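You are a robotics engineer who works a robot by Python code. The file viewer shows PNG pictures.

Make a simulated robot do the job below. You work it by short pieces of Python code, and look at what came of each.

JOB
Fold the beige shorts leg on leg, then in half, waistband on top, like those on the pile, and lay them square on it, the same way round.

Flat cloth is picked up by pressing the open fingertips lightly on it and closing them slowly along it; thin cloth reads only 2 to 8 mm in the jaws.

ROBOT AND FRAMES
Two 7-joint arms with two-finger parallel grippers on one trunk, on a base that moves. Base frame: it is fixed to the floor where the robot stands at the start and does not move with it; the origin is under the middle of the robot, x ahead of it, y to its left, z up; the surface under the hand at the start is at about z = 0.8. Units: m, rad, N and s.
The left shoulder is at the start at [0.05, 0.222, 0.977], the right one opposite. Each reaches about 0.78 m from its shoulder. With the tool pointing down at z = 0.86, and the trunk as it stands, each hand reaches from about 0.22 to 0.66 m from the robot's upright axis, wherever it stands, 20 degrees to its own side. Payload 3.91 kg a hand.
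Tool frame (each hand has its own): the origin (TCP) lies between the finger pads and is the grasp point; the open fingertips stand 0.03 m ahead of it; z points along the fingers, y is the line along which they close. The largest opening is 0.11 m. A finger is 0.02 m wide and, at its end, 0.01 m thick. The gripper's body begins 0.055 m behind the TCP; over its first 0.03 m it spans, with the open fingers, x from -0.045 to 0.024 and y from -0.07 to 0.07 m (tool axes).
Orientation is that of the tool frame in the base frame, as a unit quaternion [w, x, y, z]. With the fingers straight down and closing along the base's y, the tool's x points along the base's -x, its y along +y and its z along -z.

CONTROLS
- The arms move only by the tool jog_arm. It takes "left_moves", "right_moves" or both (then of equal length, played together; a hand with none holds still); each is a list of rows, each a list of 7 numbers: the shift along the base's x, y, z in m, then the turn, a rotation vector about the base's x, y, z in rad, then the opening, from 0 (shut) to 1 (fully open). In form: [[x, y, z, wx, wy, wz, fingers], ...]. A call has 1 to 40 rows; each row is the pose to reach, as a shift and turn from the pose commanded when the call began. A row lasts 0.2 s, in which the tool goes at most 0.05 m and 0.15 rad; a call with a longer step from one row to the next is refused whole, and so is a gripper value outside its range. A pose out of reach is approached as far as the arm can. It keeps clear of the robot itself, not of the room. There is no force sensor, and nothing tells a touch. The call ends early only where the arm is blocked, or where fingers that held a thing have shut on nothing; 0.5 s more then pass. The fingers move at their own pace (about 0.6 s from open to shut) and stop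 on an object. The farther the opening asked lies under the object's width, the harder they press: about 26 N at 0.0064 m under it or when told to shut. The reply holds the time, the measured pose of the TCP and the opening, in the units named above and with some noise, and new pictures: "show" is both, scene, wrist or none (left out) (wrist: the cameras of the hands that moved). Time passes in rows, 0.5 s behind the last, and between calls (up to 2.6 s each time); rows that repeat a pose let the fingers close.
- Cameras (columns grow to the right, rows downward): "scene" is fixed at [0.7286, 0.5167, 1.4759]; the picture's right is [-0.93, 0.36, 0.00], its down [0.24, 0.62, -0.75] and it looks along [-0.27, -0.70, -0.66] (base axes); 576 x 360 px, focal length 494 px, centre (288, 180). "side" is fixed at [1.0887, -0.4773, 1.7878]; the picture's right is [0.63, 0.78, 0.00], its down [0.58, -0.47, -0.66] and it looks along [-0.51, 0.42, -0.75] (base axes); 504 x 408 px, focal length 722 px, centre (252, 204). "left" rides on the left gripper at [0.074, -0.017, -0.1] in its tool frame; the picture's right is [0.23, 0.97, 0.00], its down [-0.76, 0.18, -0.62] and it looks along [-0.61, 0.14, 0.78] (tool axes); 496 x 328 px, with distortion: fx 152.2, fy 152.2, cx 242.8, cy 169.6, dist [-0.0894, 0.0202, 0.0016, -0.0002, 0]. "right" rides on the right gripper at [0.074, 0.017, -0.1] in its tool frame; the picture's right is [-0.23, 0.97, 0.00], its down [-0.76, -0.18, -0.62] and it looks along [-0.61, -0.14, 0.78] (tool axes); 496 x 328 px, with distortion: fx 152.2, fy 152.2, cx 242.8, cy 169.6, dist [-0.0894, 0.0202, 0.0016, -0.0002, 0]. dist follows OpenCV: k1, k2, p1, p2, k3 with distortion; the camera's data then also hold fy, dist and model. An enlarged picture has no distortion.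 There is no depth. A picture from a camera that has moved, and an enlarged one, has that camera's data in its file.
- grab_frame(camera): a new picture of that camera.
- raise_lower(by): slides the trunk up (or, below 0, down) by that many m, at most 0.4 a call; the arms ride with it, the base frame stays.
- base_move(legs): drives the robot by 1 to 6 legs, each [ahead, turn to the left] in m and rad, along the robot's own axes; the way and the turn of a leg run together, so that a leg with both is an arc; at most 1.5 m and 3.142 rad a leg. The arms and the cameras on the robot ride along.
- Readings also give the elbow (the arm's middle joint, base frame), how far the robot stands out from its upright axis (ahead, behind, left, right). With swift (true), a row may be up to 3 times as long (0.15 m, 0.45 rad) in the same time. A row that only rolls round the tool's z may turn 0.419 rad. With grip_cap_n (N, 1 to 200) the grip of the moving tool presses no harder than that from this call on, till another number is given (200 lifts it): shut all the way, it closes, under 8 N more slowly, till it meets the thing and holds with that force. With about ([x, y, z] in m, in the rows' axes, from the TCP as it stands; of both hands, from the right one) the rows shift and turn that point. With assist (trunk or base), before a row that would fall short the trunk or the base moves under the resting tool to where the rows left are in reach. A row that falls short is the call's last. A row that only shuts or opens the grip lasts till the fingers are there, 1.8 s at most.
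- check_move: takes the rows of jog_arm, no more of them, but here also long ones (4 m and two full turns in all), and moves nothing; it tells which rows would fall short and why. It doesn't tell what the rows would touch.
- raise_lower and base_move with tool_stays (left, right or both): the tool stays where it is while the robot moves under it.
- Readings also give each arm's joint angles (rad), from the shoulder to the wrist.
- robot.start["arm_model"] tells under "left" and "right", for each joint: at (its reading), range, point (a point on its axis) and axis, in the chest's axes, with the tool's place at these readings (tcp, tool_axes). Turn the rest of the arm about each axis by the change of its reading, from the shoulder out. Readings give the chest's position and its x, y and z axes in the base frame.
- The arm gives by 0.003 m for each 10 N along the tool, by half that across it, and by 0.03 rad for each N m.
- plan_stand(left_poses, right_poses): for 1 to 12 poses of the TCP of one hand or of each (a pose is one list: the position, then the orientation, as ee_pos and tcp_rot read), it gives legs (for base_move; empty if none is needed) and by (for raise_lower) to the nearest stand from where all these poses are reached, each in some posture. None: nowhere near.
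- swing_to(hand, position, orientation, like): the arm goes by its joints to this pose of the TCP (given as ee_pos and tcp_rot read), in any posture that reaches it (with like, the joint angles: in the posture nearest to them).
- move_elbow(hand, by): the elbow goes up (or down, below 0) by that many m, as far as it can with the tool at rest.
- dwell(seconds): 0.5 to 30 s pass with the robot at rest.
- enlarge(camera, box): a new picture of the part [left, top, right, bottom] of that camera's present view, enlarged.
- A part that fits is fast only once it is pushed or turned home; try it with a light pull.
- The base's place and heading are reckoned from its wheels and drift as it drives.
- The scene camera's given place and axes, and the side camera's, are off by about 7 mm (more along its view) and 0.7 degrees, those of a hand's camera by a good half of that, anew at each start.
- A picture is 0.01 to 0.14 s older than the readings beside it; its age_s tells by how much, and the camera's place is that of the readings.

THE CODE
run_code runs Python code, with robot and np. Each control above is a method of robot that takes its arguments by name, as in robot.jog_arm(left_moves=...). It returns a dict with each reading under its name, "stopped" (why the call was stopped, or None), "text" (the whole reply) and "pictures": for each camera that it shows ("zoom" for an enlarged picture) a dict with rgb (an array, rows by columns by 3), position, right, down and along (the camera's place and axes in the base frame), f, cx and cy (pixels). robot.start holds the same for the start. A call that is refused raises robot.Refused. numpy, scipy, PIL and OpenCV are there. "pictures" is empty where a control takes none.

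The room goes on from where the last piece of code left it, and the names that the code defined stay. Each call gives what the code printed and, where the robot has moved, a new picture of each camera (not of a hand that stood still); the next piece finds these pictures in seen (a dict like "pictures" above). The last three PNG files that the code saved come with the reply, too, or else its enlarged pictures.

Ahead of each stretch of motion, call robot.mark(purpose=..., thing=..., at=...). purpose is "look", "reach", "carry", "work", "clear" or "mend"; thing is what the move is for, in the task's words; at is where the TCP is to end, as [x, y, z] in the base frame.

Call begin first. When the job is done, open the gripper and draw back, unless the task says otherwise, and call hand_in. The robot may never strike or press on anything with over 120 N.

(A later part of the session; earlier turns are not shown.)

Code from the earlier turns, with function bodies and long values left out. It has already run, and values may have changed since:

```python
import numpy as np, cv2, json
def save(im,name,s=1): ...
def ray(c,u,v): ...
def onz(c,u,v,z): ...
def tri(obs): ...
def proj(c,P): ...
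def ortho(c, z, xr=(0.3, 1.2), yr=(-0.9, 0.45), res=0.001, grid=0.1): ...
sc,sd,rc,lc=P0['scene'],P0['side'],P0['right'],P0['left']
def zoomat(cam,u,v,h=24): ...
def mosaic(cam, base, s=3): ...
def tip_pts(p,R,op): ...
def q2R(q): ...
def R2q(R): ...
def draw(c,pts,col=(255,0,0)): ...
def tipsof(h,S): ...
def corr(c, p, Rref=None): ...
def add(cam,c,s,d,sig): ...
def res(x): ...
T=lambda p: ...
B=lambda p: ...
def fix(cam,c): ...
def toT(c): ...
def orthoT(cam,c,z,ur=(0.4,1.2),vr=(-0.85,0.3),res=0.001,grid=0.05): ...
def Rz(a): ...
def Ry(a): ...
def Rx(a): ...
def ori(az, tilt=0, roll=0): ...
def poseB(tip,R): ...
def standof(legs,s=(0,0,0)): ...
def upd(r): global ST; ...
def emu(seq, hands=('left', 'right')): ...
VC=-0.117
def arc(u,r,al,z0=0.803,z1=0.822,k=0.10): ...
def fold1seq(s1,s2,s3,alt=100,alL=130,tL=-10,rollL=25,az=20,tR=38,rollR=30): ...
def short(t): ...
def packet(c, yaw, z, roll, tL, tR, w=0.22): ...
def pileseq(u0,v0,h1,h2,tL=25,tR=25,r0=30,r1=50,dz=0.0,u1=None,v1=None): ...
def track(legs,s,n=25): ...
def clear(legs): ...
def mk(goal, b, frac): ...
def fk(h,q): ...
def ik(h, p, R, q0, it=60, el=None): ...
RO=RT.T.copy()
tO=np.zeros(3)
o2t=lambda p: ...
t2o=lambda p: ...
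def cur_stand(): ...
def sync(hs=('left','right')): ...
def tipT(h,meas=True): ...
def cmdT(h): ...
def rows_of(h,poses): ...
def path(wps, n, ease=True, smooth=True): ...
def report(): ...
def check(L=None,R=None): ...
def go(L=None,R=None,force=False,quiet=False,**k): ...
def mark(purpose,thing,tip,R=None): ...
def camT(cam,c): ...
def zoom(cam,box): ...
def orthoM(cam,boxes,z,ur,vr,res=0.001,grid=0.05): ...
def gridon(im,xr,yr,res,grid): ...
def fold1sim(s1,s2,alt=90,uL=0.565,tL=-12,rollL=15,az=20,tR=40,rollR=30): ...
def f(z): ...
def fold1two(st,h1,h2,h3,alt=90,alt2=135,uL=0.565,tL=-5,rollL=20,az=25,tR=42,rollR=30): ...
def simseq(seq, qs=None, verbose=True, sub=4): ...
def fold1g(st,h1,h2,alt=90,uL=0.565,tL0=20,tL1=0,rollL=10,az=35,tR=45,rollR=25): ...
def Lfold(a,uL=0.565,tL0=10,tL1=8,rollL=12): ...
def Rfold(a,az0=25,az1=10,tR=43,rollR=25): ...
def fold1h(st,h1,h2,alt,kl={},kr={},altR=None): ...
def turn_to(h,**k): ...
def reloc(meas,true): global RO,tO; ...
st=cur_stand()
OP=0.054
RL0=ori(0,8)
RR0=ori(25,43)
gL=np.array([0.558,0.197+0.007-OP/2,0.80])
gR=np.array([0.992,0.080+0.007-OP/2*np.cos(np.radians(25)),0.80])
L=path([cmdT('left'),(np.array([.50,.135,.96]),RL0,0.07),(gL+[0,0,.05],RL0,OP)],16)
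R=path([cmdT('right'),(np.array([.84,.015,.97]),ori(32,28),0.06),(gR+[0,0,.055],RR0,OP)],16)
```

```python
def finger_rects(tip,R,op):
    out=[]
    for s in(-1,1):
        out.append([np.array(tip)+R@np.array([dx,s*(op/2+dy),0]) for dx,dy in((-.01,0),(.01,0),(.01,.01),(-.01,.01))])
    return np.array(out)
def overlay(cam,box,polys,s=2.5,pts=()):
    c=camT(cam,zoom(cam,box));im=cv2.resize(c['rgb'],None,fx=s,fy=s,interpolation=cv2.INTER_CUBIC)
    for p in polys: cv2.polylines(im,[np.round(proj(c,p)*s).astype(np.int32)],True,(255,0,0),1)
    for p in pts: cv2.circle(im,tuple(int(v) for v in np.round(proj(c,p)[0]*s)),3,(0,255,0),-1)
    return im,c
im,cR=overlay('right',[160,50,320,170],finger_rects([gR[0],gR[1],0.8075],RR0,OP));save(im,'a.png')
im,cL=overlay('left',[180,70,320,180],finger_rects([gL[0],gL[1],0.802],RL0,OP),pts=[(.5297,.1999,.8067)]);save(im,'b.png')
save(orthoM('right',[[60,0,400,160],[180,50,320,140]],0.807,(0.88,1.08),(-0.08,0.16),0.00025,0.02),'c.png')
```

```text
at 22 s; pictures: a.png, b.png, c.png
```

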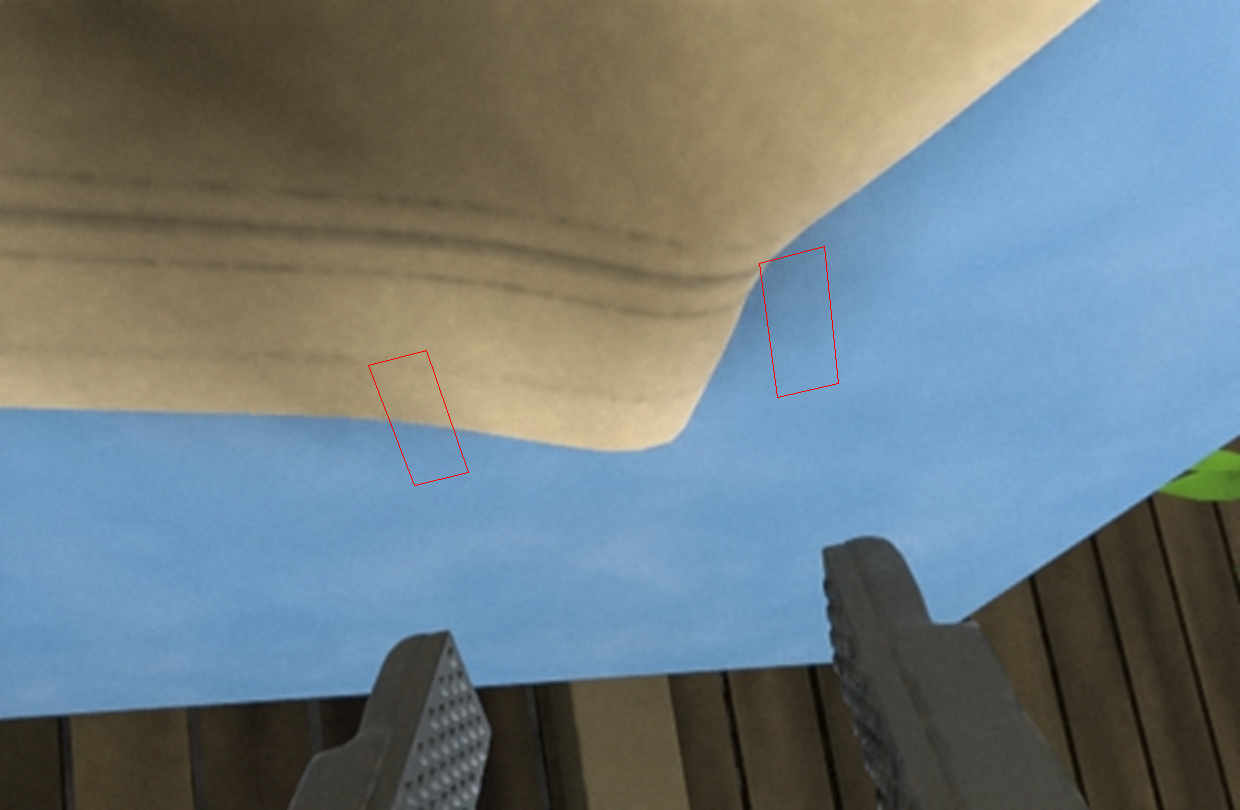

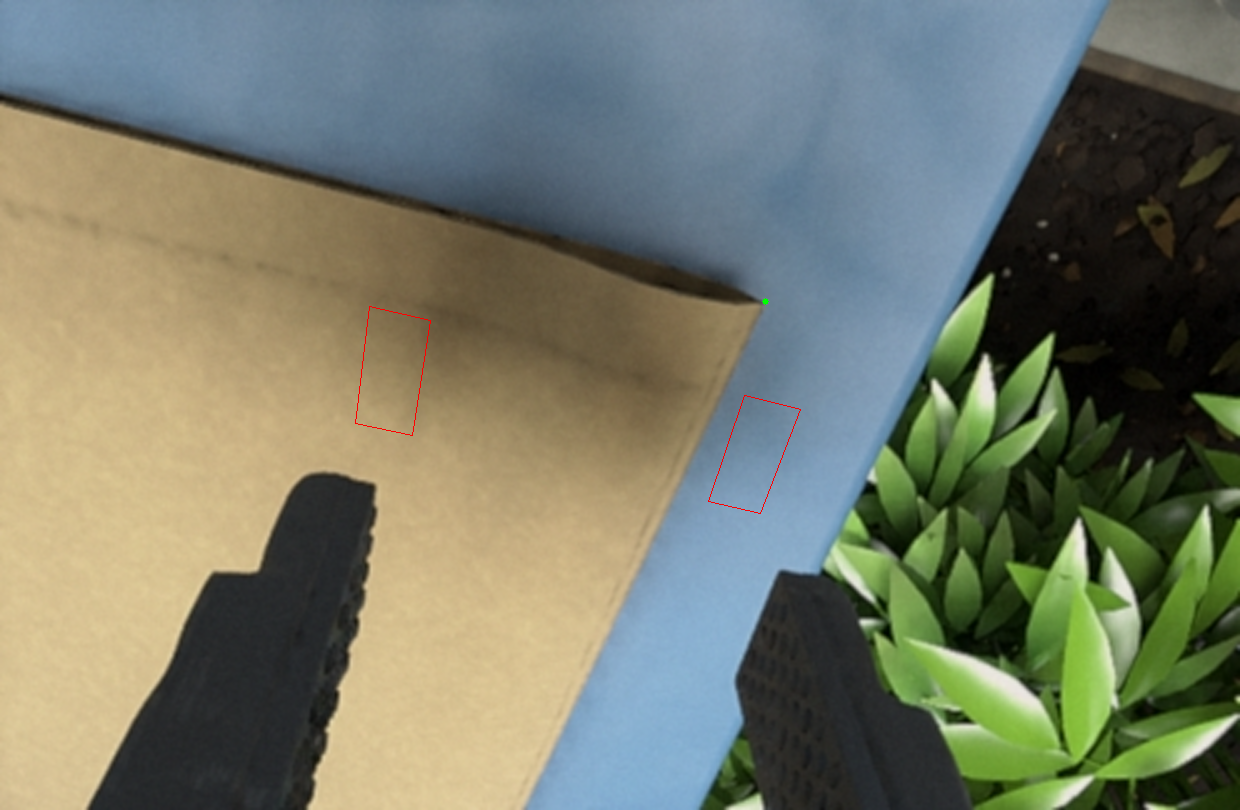

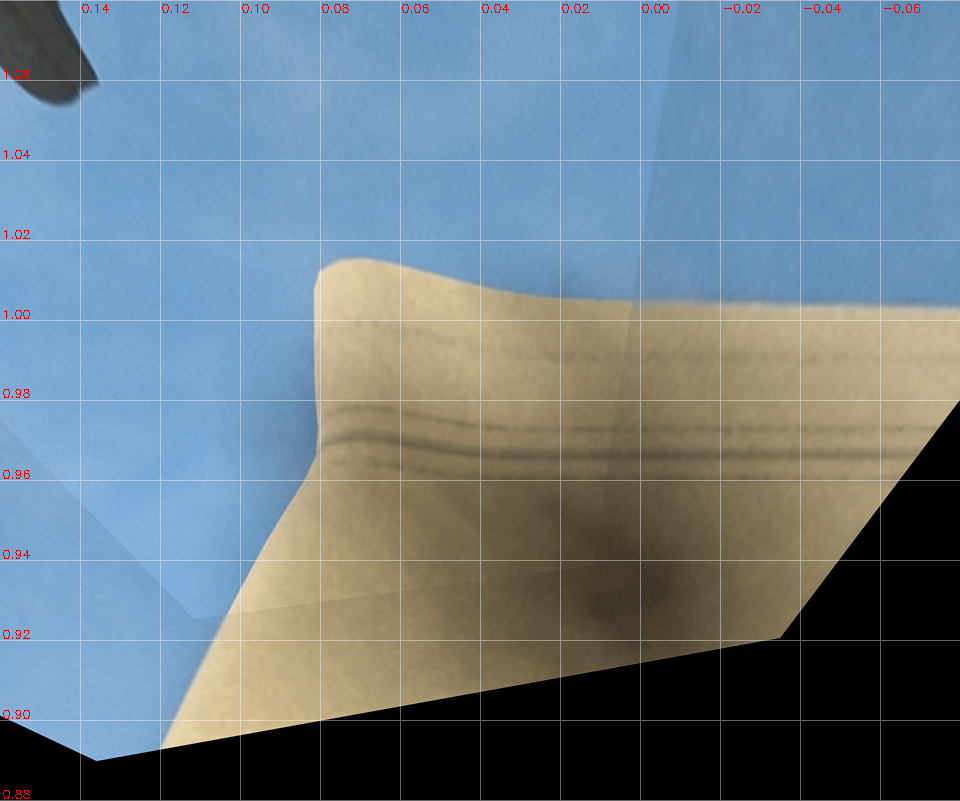

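```python
gL=np.array([0.556,0.1765,0.7995+0.0014]);gR=np.array([0.985,0.066,0.7995+0.0068])
def line(h,tip,R=None,op=None,n=5,ease=True):
    c=cmdT(h);return path([c,(np.array(tip,float),c[1] if R is None else R,c[2] if op is None else op)],n,ease)
def down(h,tip,R,op):
    c=cmdT(h);tip=np.array(tip);m=tip+[0,0,.022]
    return [((c[0]+m)/2,R,op),(m,R,op)]+[(tip+[0,0,d],R,op) for d in(.012,.006,.002,0)]
go(down('left',gL,RL0,OP),down('right',gR,RR0,OP))
save(zoom('left',[170,90,330,200])['rgb'],'a.png',2);save(zoom('right',[170,90,330,200])['rgb'],'b.png',2)
```

```text
t 24.0 stand [ 0.259 -0.3   45.475] chest z 0.9772 stopped None
left tip [0.5559 0.1766 0.8036] -cmd [-0.0001  0.0001  0.0027] rot err 0.006 open 0.0545 elbow [0.24  0.161 1.059] q [1.9, 0.46, -1.96, 1.34, 1.92, -1.28, 0.01]
right tip [0.9852 0.0657 0.8099] -cmd [ 0.0002 -0.0003  0.0036] rot err 0.005 open 0.0539 elbow [ 0.683 -0.23   1.   ] q [1.69, 0.15, -2.2, 0.45, -1.49, 0.83, -2.33]
at 24 s; pictures: scene, right, left, side, a.png, b.png
```

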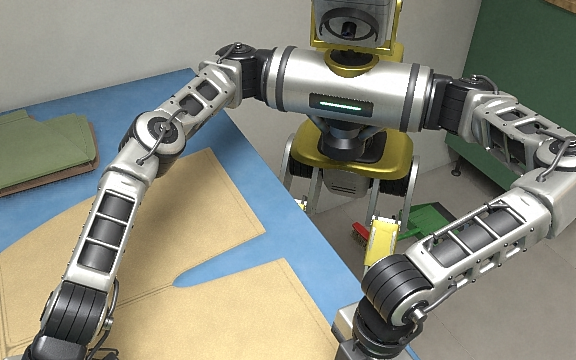

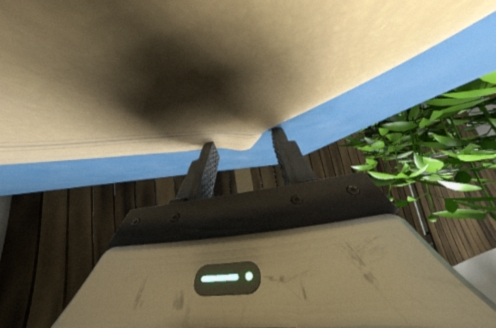

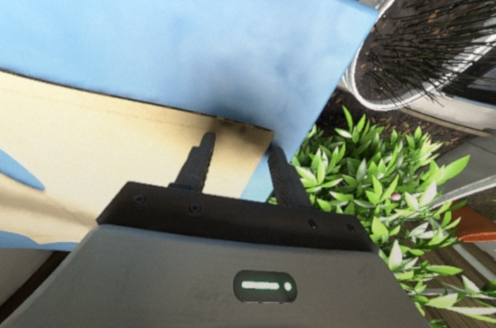

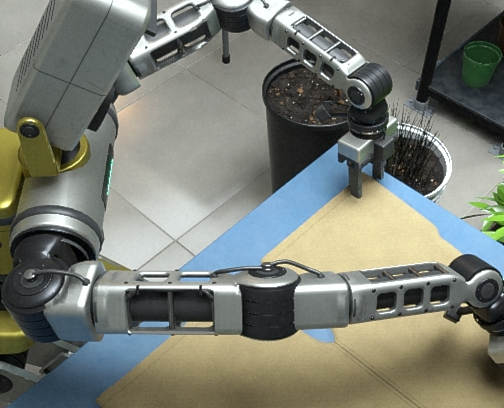

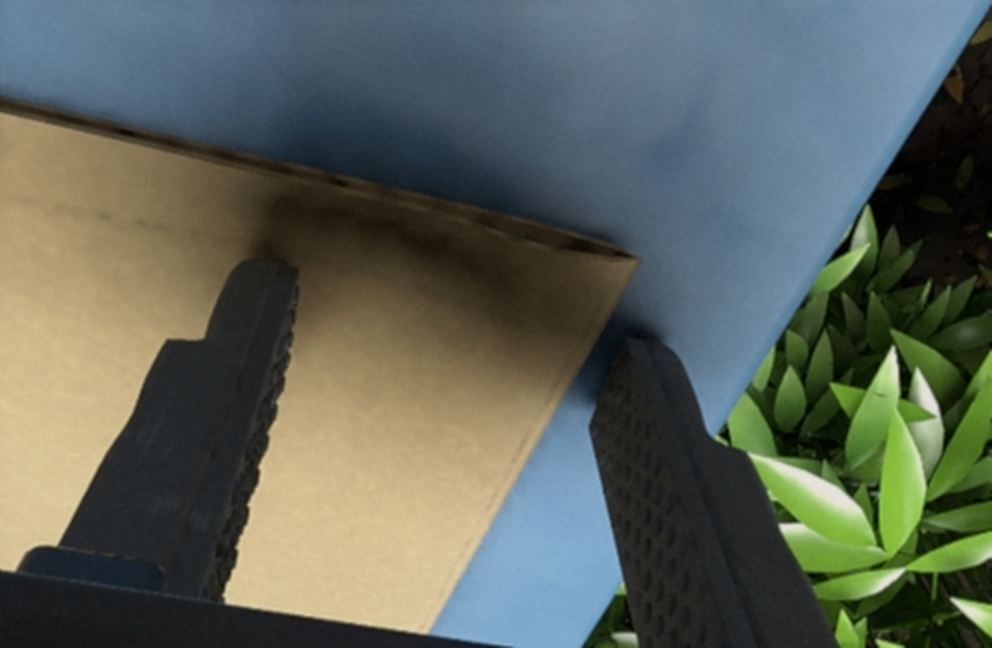

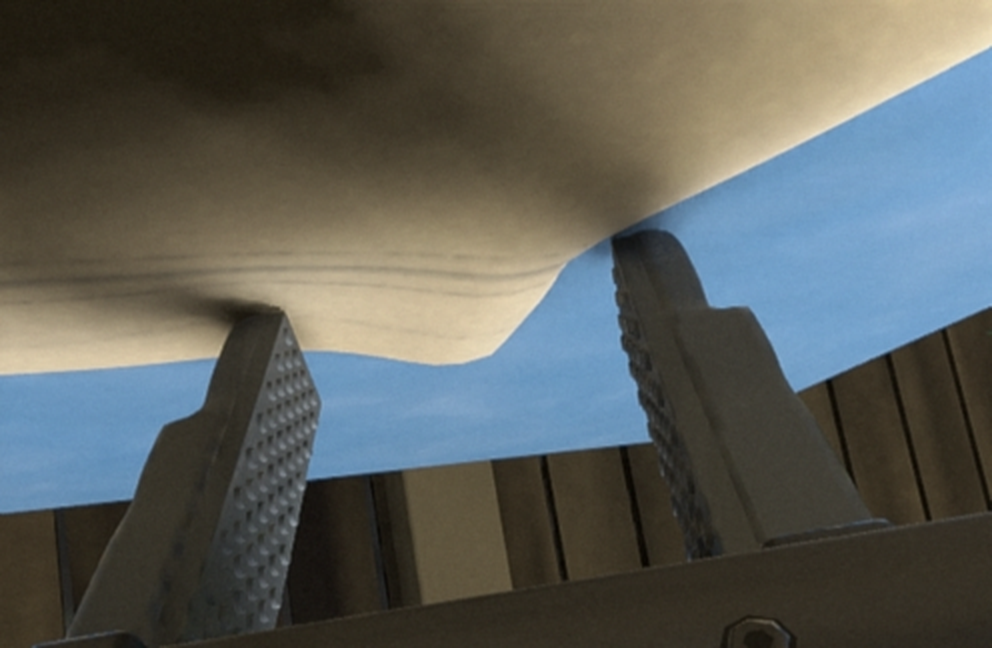

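```python
def closing(h,op1,n,side=-1,dz=0.0,frac=1.0):
    tip,R,op0=cmdT(h);out=[]
    for i in range(1,n+1):
        o=op0+(op1-op0)*i/n
        out.append((tip+side*R[:,1]*frac*(op0-o)/2+[0,0,dz],R,op0+(op1-op0)*(i-1)/n))
    out.append((out[-1][0],R,op1));return out
go(closing('left',0.018,9,dz=.001),closing('right',0.018,9,dz=.0018))
save(zoom('left',[170,90,330,200])['rgb'],'a.png',2);save(zoom('right',[170,90,330,200])['rgb'],'b.png',2)
```

```text
t 26.7 stand [ 0.259 -0.3   45.475] chest z 0.9772 stopped None
left tip [0.5566 0.1581 0.8039] -cmd [ 0.0006 -0.0004  0.002 ] rot err 0.005 open 0.0168 elbow [0.24  0.158 1.067] q [1.93, 0.45, -1.98, 1.41, 1.92, -1.24, 0.07]
right tip [0.9915 0.0501 0.8102] -cmd [-0.0011  0.0004  0.0021] rot err 0.008 open 0.0171 elbow [ 0.696 -0.25   1.012] q [1.73, 0.23, -2.21, 0.58, -1.52, 0.81, -2.29]
at 27 s; pictures: scene, right, left, side, a.png, b.png
```

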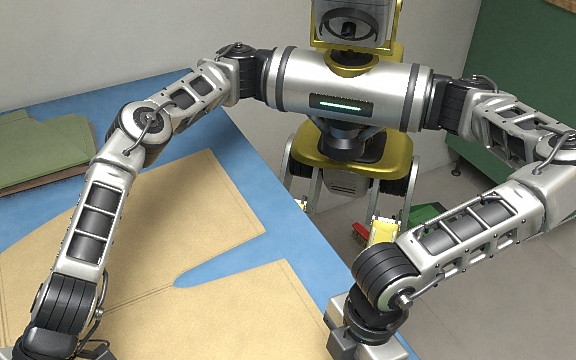

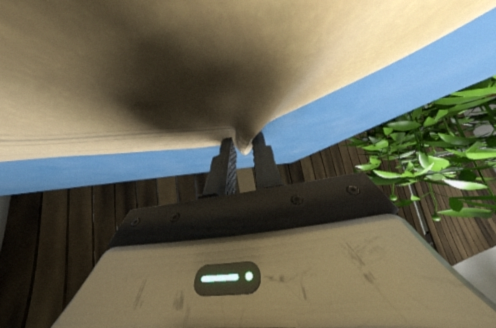

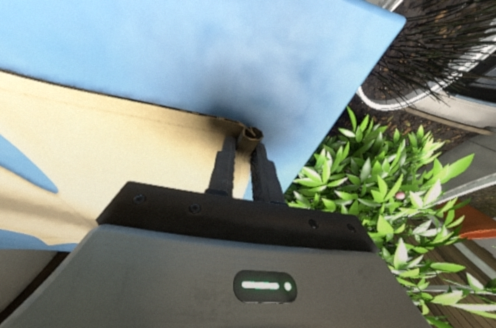

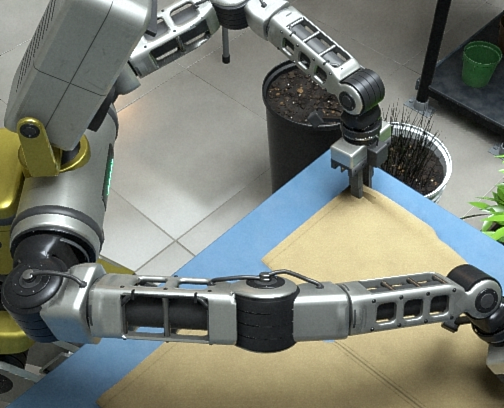

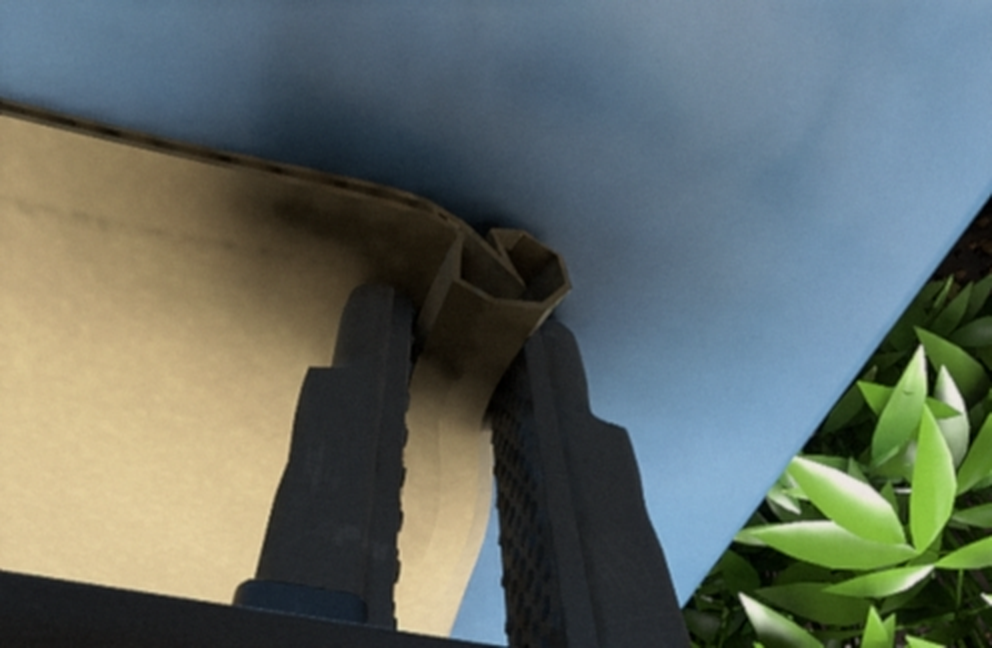

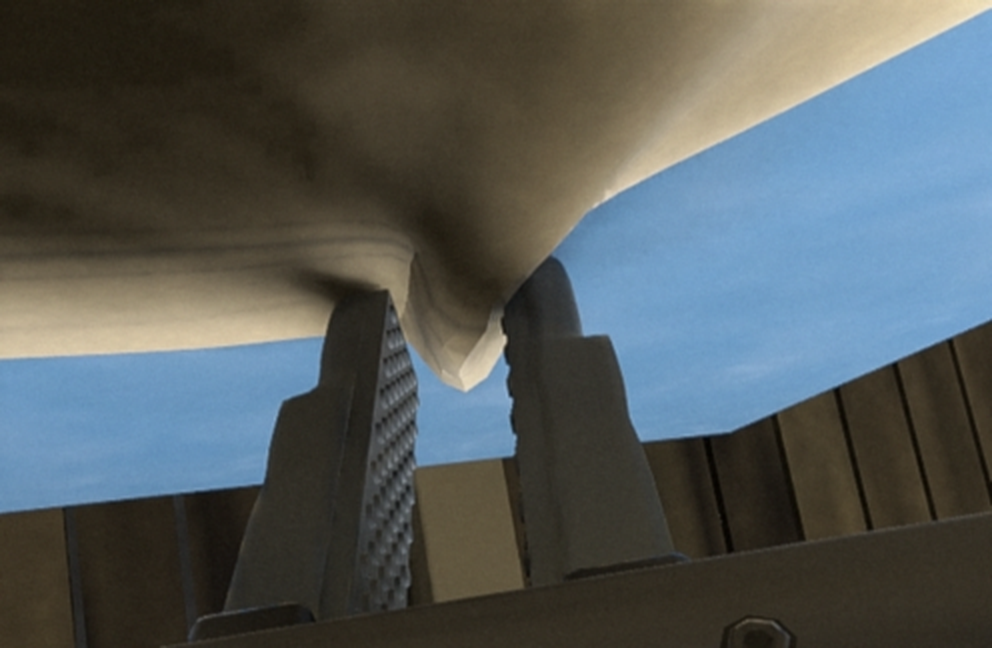

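```python
def shut(h,shift=0.005,side=-1):
    tip,R,op=cmdT(h);t1=tip+side*R[:,1]*shift
    return [((tip+t1)/2,R,0.012),(t1,R,0.0),(t1,R,0.0),(t1,R,0.0)]
go(shut('left'),shut('right'))
pL,pR=tipT('left')[0],tipT('right')[0]
rL,rR=pL[1]-VC,pR[1]-VC;print(rL,rR)
def Lf(a): return (arc(pL[0]+0.008*np.sin(np.radians(a)),rL-0.003*min(1,a/30),a,z0=pL[2],z1=0.822),ori(0,8,12*max(0,a-110)/70),0.0)
def Rf(a): return (arc(pR[0]-0.004*min(1,a/30),rR-0.004*min(1,a/30),a,z0=pR[2],z1=0.826),ori(25-15*min(1,a/100),43,25*min(1,a/140)),0.0)
mark('work','beige shorts: fold left leg onto right leg',Lf(180)[0],Lf(180)[1])
go([Lf(a) for a in(1.5,4,8,13,18,23,27,30)],[Rf(a*1.15) for a in(1.5,4,8,13,18,23,27,30)])
```

```text
t 28.1 stand [ 0.259 -0.3   45.475] chest z 0.9772 stopped None
left tip [0.5567 0.1526 0.805 ] -cmd [ 0.0007 -0.0009  0.0031] rot err 0.009 open 0.0041 elbow [0.24  0.158 1.067] q [1.93, 0.46, -1.98, 1.43, 1.92, -1.24, 0.09]
right tip [0.9932 0.046  0.8105] -cmd [-0.0016  0.0008  0.0024] rot err 0.003 open 0.0043 elbow [ 0.698 -0.253  1.014] q [1.74, 0.24, -2.22, 0.6, -1.53, 0.81, -2.27]
0.2696200563225403 0.1629725639556867
t 30.2 stand [ 0.259 -0.3   45.475] chest z 0.9768 stopped None
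left tip [0.5612 0.0937 0.9239] -cmd [ 0.0005 -0.0002  0.0004] rot err 0.001 open 0.0038 elbow [0.245 0.129 1.124] q [2.14, 0.37, -1.86, 1.41, 2.07, -1.46, 0.18]
right tip [0.9886 0.0015 0.8909] -cmd [-0.0006 -0.0003 -0.0002] rot err 0.007 open 0.0041 elbow [ 0.721 -0.325  1.069] q [1.96, 0.48, -2.14, 0.99, -1.71, 0.92, -2.02]
at 30 s; pictures: scene, right, left, side
```

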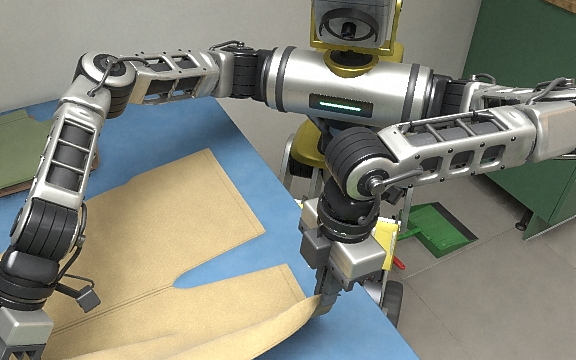

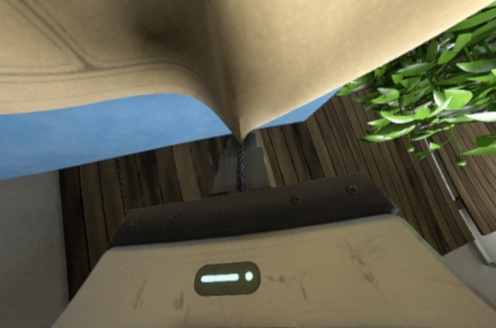

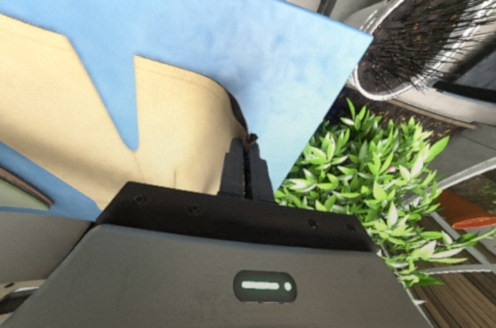

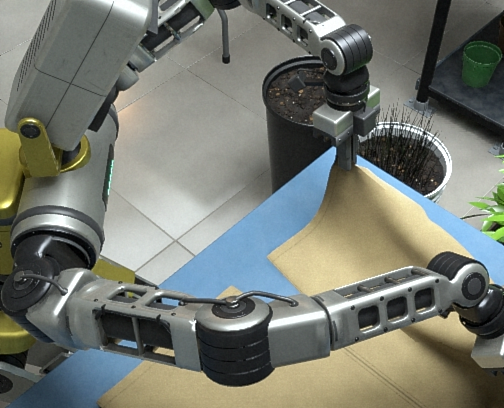

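```python
def eas(n): t=np.arange(1,n+1)/n;return 0.5*t+0.5*(3*t*t-2*t**3)
A=30+70*eas(14)
go([Lf(a) for a in A],[Rf(a*1.15) for a in A])
save(mosaic('scene',sc,2)['rgb'],'a.png');save(mosaic('side',sd,2)['rgb'],'b.png')
```

```text
t 33.7 stand [ 0.259 -0.3   45.475] chest z 0.9776 stopped None
left tip [ 0.5646 -0.1619  1.0548] -cmd [ 0.     -0.0002 -0.0006] rot err 0.003 open 0.0038 elbow [ 0.297 -0.01   1.21 ] q [2.48, -0.08, -1.6, 1.26, 2.39, -1.62, 0.61]
right tip [ 0.9885 -0.1789  0.9465] -cmd [-0.0006  0.0002 -0.0003] rot err 0.005 open 0.0041 elbow [ 0.722 -0.522  1.061] q [2.26, 1.13, -2.12, 1.61, -1.91, 1.01, -1.81]
at 34 s; pictures: scene, right, left, side, a.png, b.png
```

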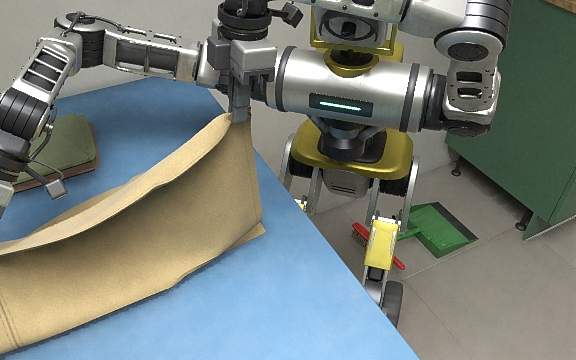

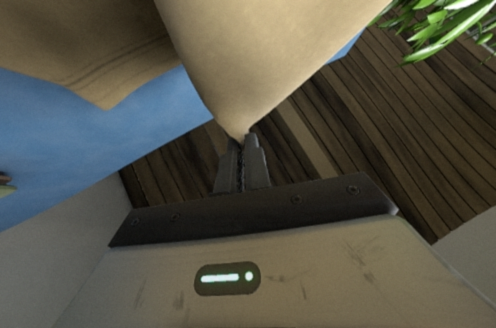

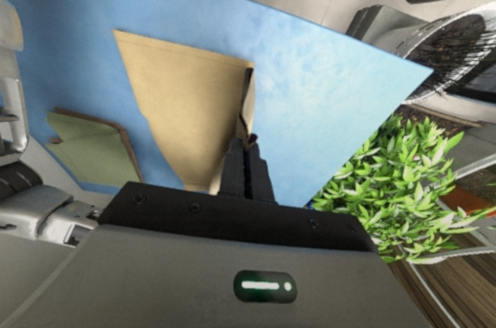

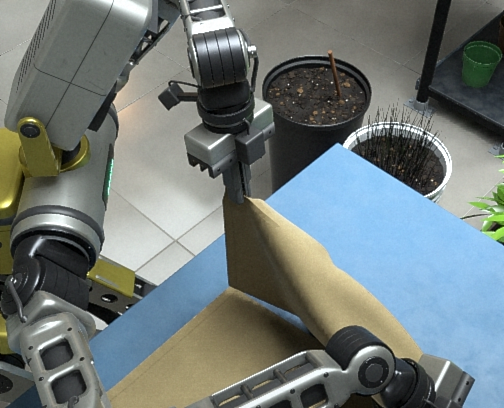

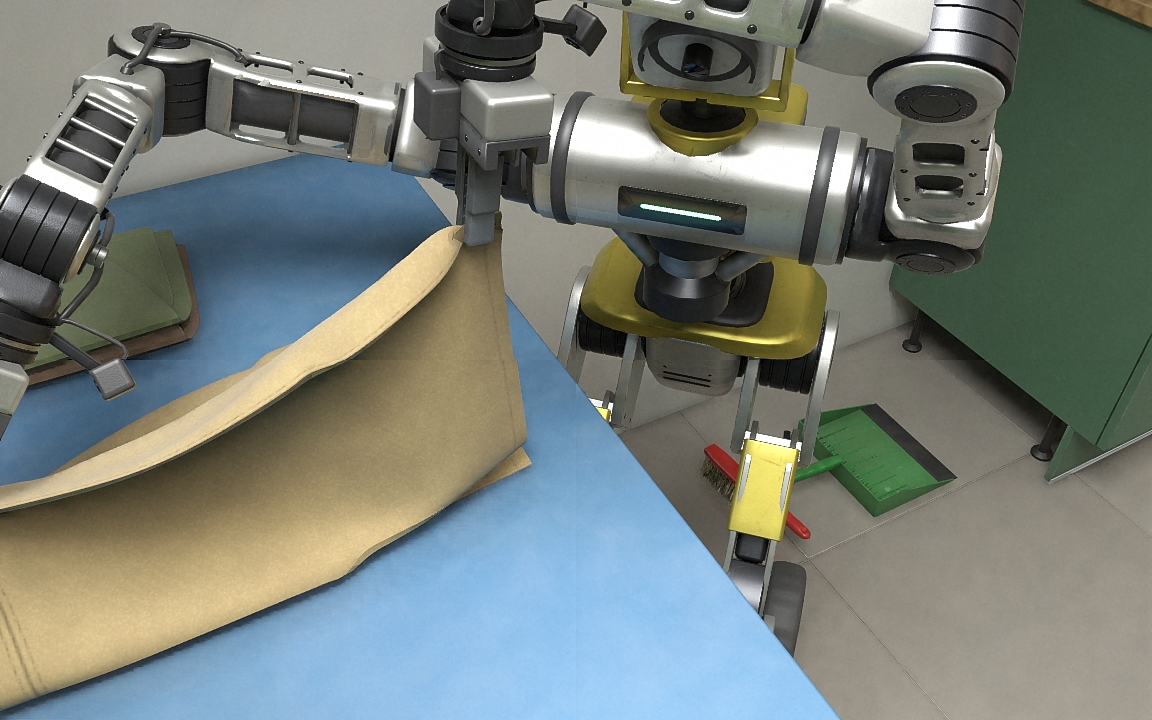

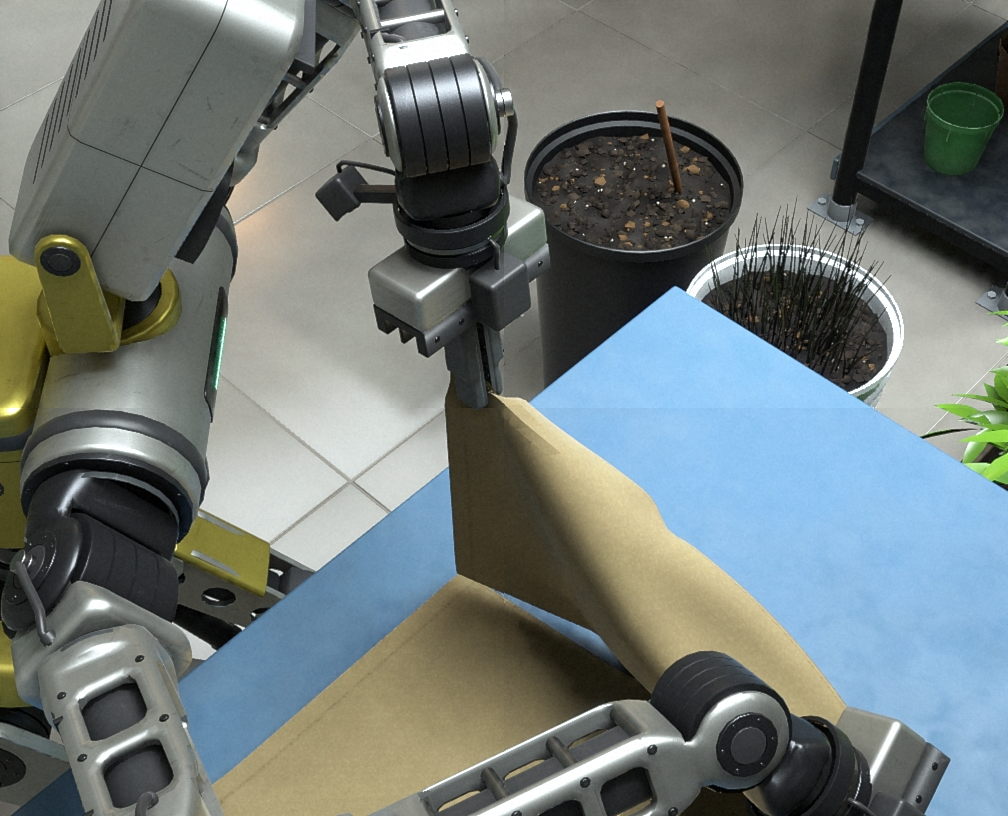

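```python
st=cur_stand()
for h2 in(12,10,8):
    S_=lambda h:(st[0],st[1],h)
    seq=[(S_(st[2]+(h2-st[2])*f),Lf(100)[:2],Rf(115)[:2]) for f in(.25,.5,.75,1)]+[(S_(h2),Lf(100+80*f)[:2],Rf(115+65*f)[:2]) for f in np.linspace(.125,1,8)]
    print(h2,short(emu(seq)))
r=turn_to(10,tool_stays='both')
```

```text
12 OK
10 OK
8 OK
t 41.0 stand [ 0.26  -0.301  9.722] chest z 0.9779 stopped None
left tip [ 0.5646 -0.1611  1.0554] -cmd [0. 0. 0.] rot err 0.000 open 0.0038 elbow [0.384 0.078 1.211] q [2.63, 0.51, -1.79, 1.76, 2.4, -1.66, 1.04]
right tip [ 0.9883 -0.1772  0.9471] -cmd [0. 0. 0.] rot err 0.000 open 0.0041 elbow [ 0.63  -0.453  1.058] q [1.86, 0.04, -1.8, 0.7, -1.55, 0.84, -2.25]
at 41 s; pictures: scene, side
```

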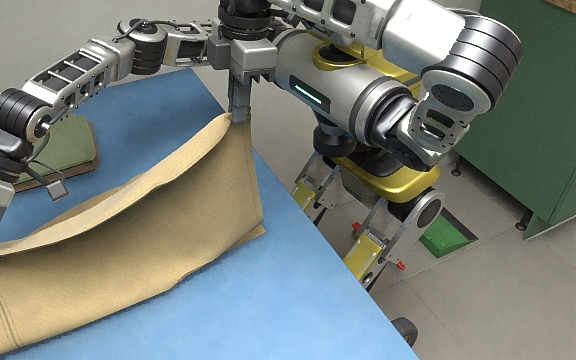

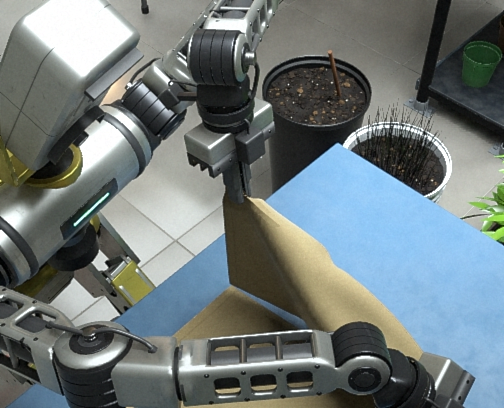

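```python
F=eas(14)
go([Lf(100+68*f) for f in F],[Rf(115+55*f) for f in F])
save(mosaic('scene',sc,2)['rgb'],'a.png');save(zoom('left',[60,20,420,260])['rgb'],'b.png',2);save(zoom('right',[60,0,420,240])['rgb'],'c.png',2)
```

```text
t 46.3 stand [ 0.26  -0.301  9.722] chest z 0.9776 stopped None
left tip [ 0.5583 -0.3673  0.8714] -cmd [ 0.     -0.0001  0.    ] rot err 0.004 open 0.0038 elbow [ 0.473 -0.14   1.188] q [2.44, -0.28, -1.83, 1.62, 2.29, -1.31, 1.46]
right tip [ 0.9892 -0.2684  0.8501] -cmd [-0.     -0.0002 -0.0004] rot err 0.005 open 0.0041 elbow [ 0.639 -0.561  1.022] q [1.75, 0.41, -1.89, 1.13, -1.73, 0.58, -2.04]
at 47 s; pictures: scene, right, left, side, a.png, b.png, c.png
```

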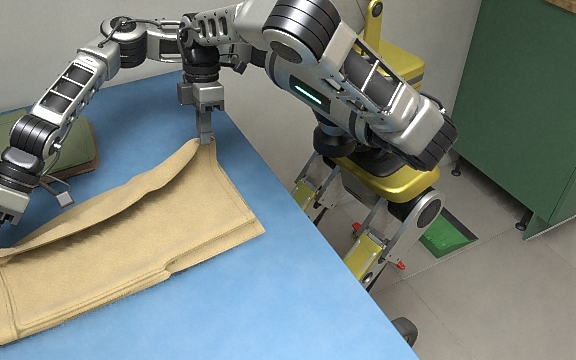

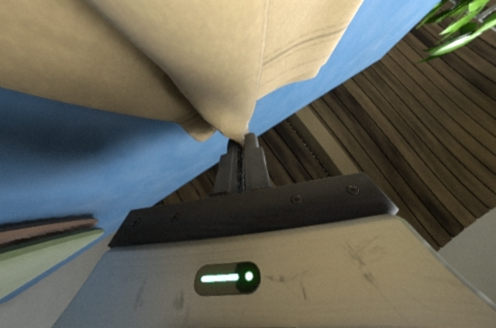

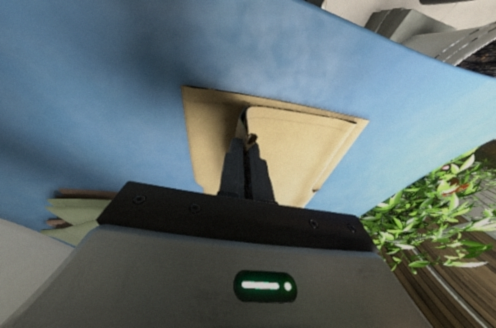

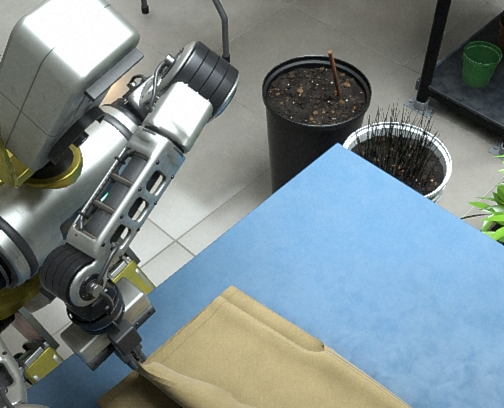

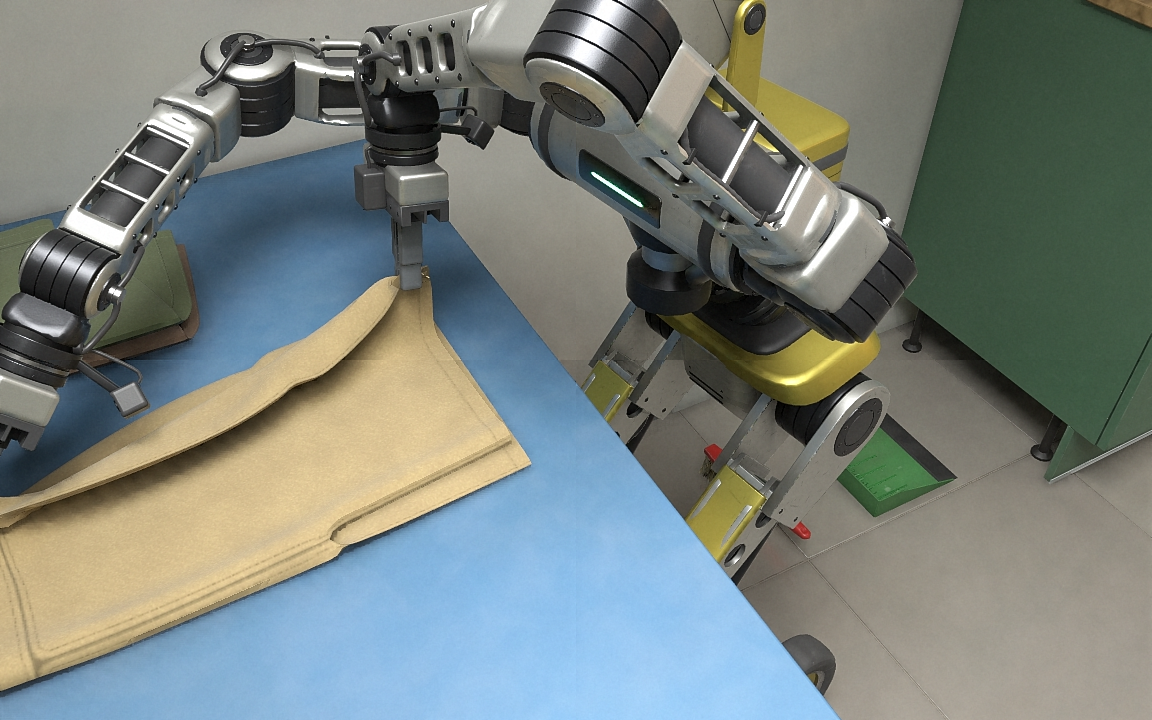

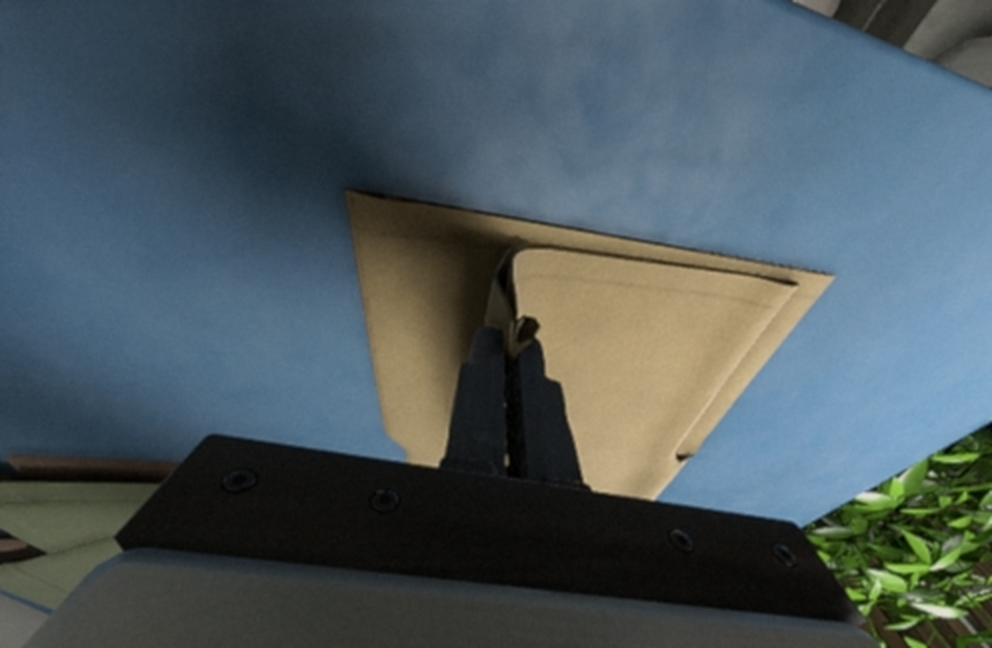

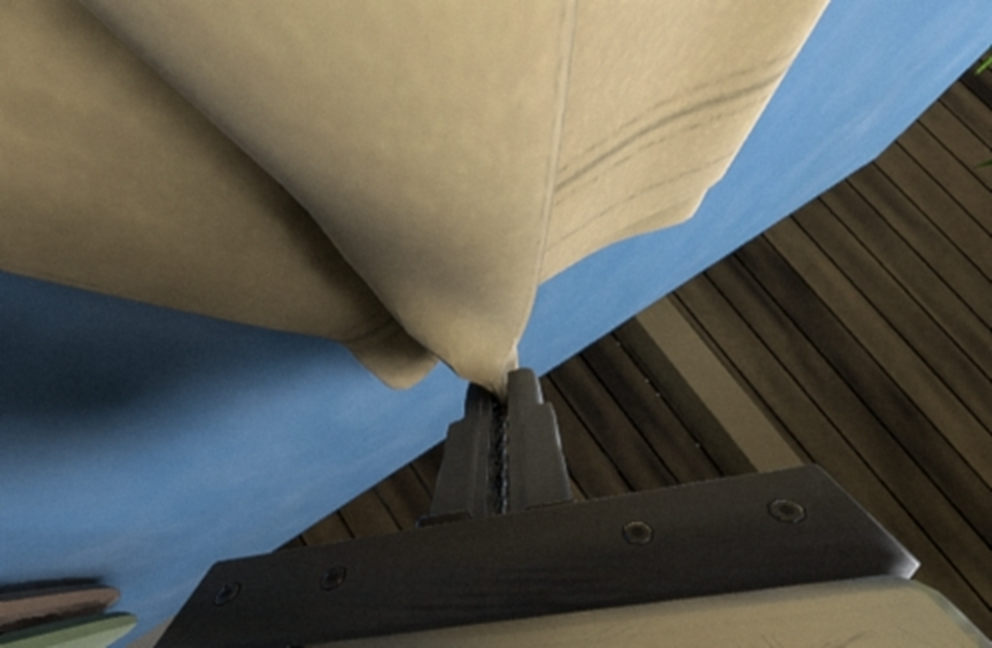

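```python
SC=mosaic('scene',sc,3);SD=mosaic('side',sd,3)
a=orthoT('scene',SC,0.804,(0.48,1.05),(-0.48,-0.05),0.0005,0.02);b=orthoT('side',SD,0.804,(0.48,1.05),(-0.48,-0.05),0.0005,0.02)
save(np.hstack([a,b]),'a.png')
save(orthoM('left',[[100,40,420,240],[160,60,300,160],[280,80,400,200]],0.803,(0.42,0.8),(-0.5,-0.05),0.0005,0.02),'b.png')
```

```text
at 47 s; pictures: a.png, b.png
```

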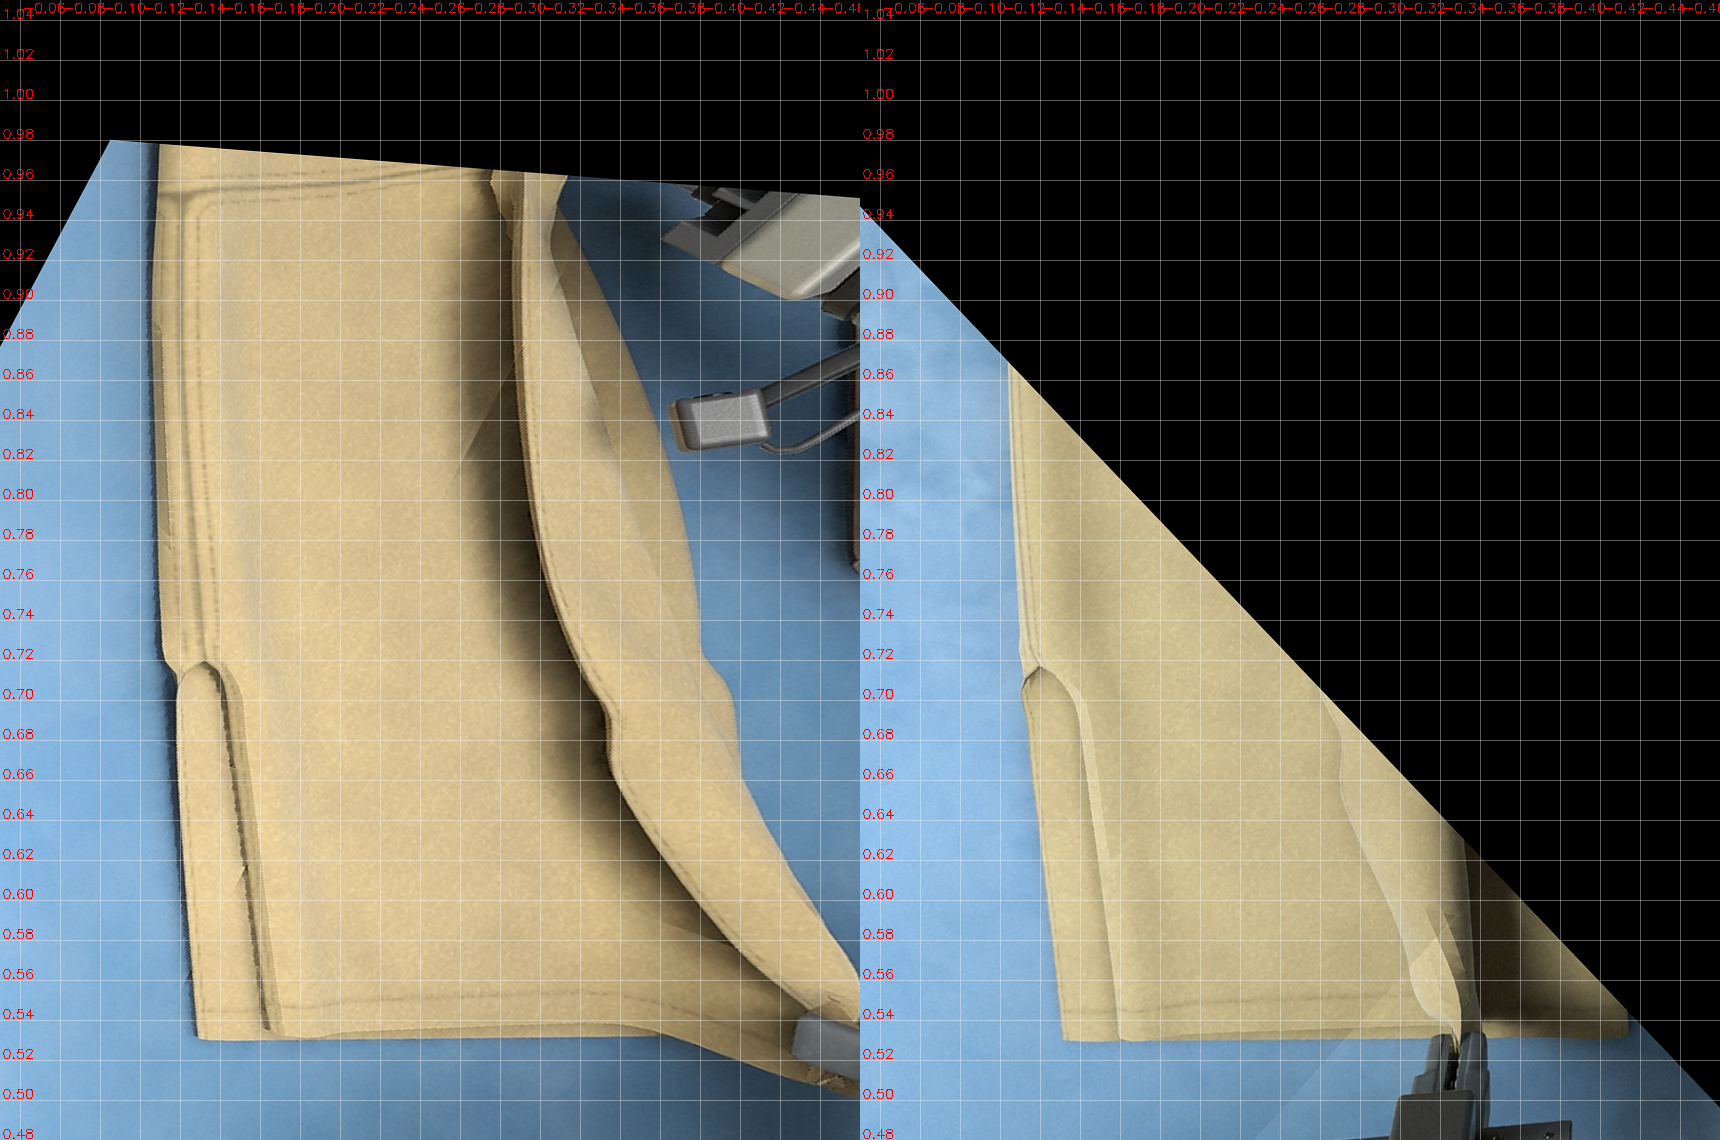

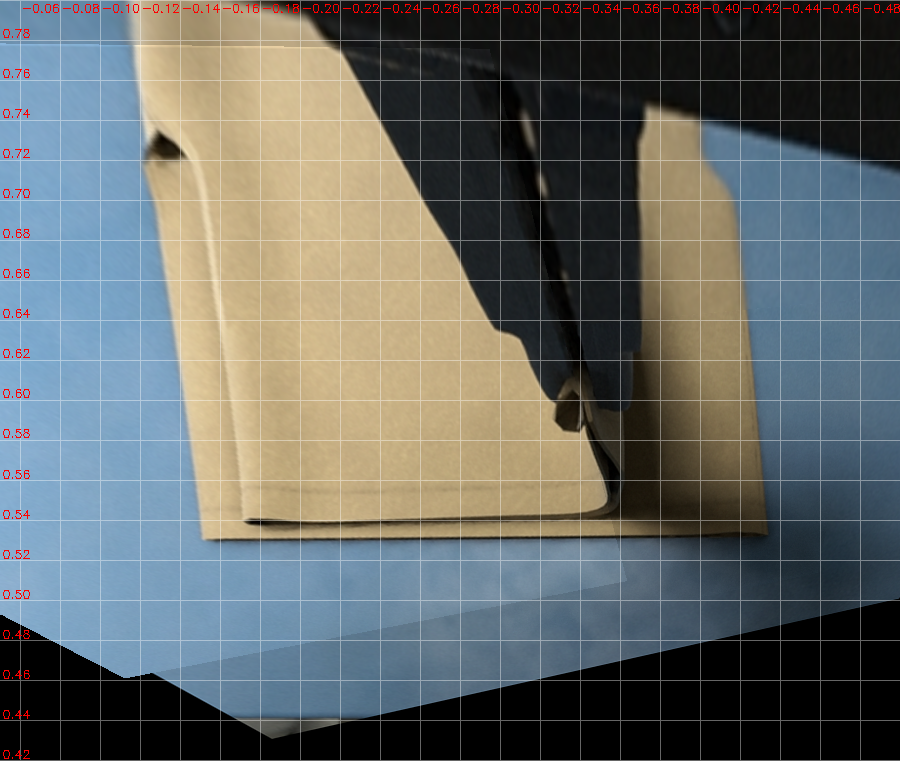

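```python
RLm=ori(0,8,0);RLe=ori(0,8,12);RRe=ori(10,43,28)
Lup=[cmdT('left'),(np.array([.556,-.27,.955]),RLm,0),(np.array([.554,-.152,1.050]),RLm,0)]
Rup=[cmdT('right'),(np.array([.987,-.215,.90]),RRe,0),(np.array([.985,-.145,.952]),ori(10,43,33),0)]
L=path(Lup,11);R=path(Rup,11)
print(check(L,R))
mark('mend','beige shorts: line the upper leg up with the lower',[.553,-.385,.82],RLe)
go(L,R)
SC=mosaic('scene',sc,2);SD=mosaic('side',sd,2);save(SC['rgb'],'a.png');save(SD['rgb'],'b.png')
s_,d_=camT('scene',SC),camT('side',SD)
```

```text
every row is in reach
t 49.4 stand [ 0.26  -0.301  9.722] chest z 0.9784 stopped None
left tip [ 0.5541 -0.1514  1.0498] -cmd [ 0.0001  0.0006 -0.0002] rot err 0.008 open 0.0038 elbow [0.384 0.092 1.201] q [2.6, 0.56, -1.73, 1.82, 2.37, -1.69, 1.08]
right tip [ 0.9847 -0.1449  0.9517] -cmd [-0.0003  0.0001 -0.0003] rot err 0.003 open 0.0041 elbow [ 0.634 -0.458  1.046] q [1.81, 0.06, -1.74, 0.75, -1.58, 0.68, -2.1]
at 50 s; pictures: scene, right, left, side, a.png, b.png
```

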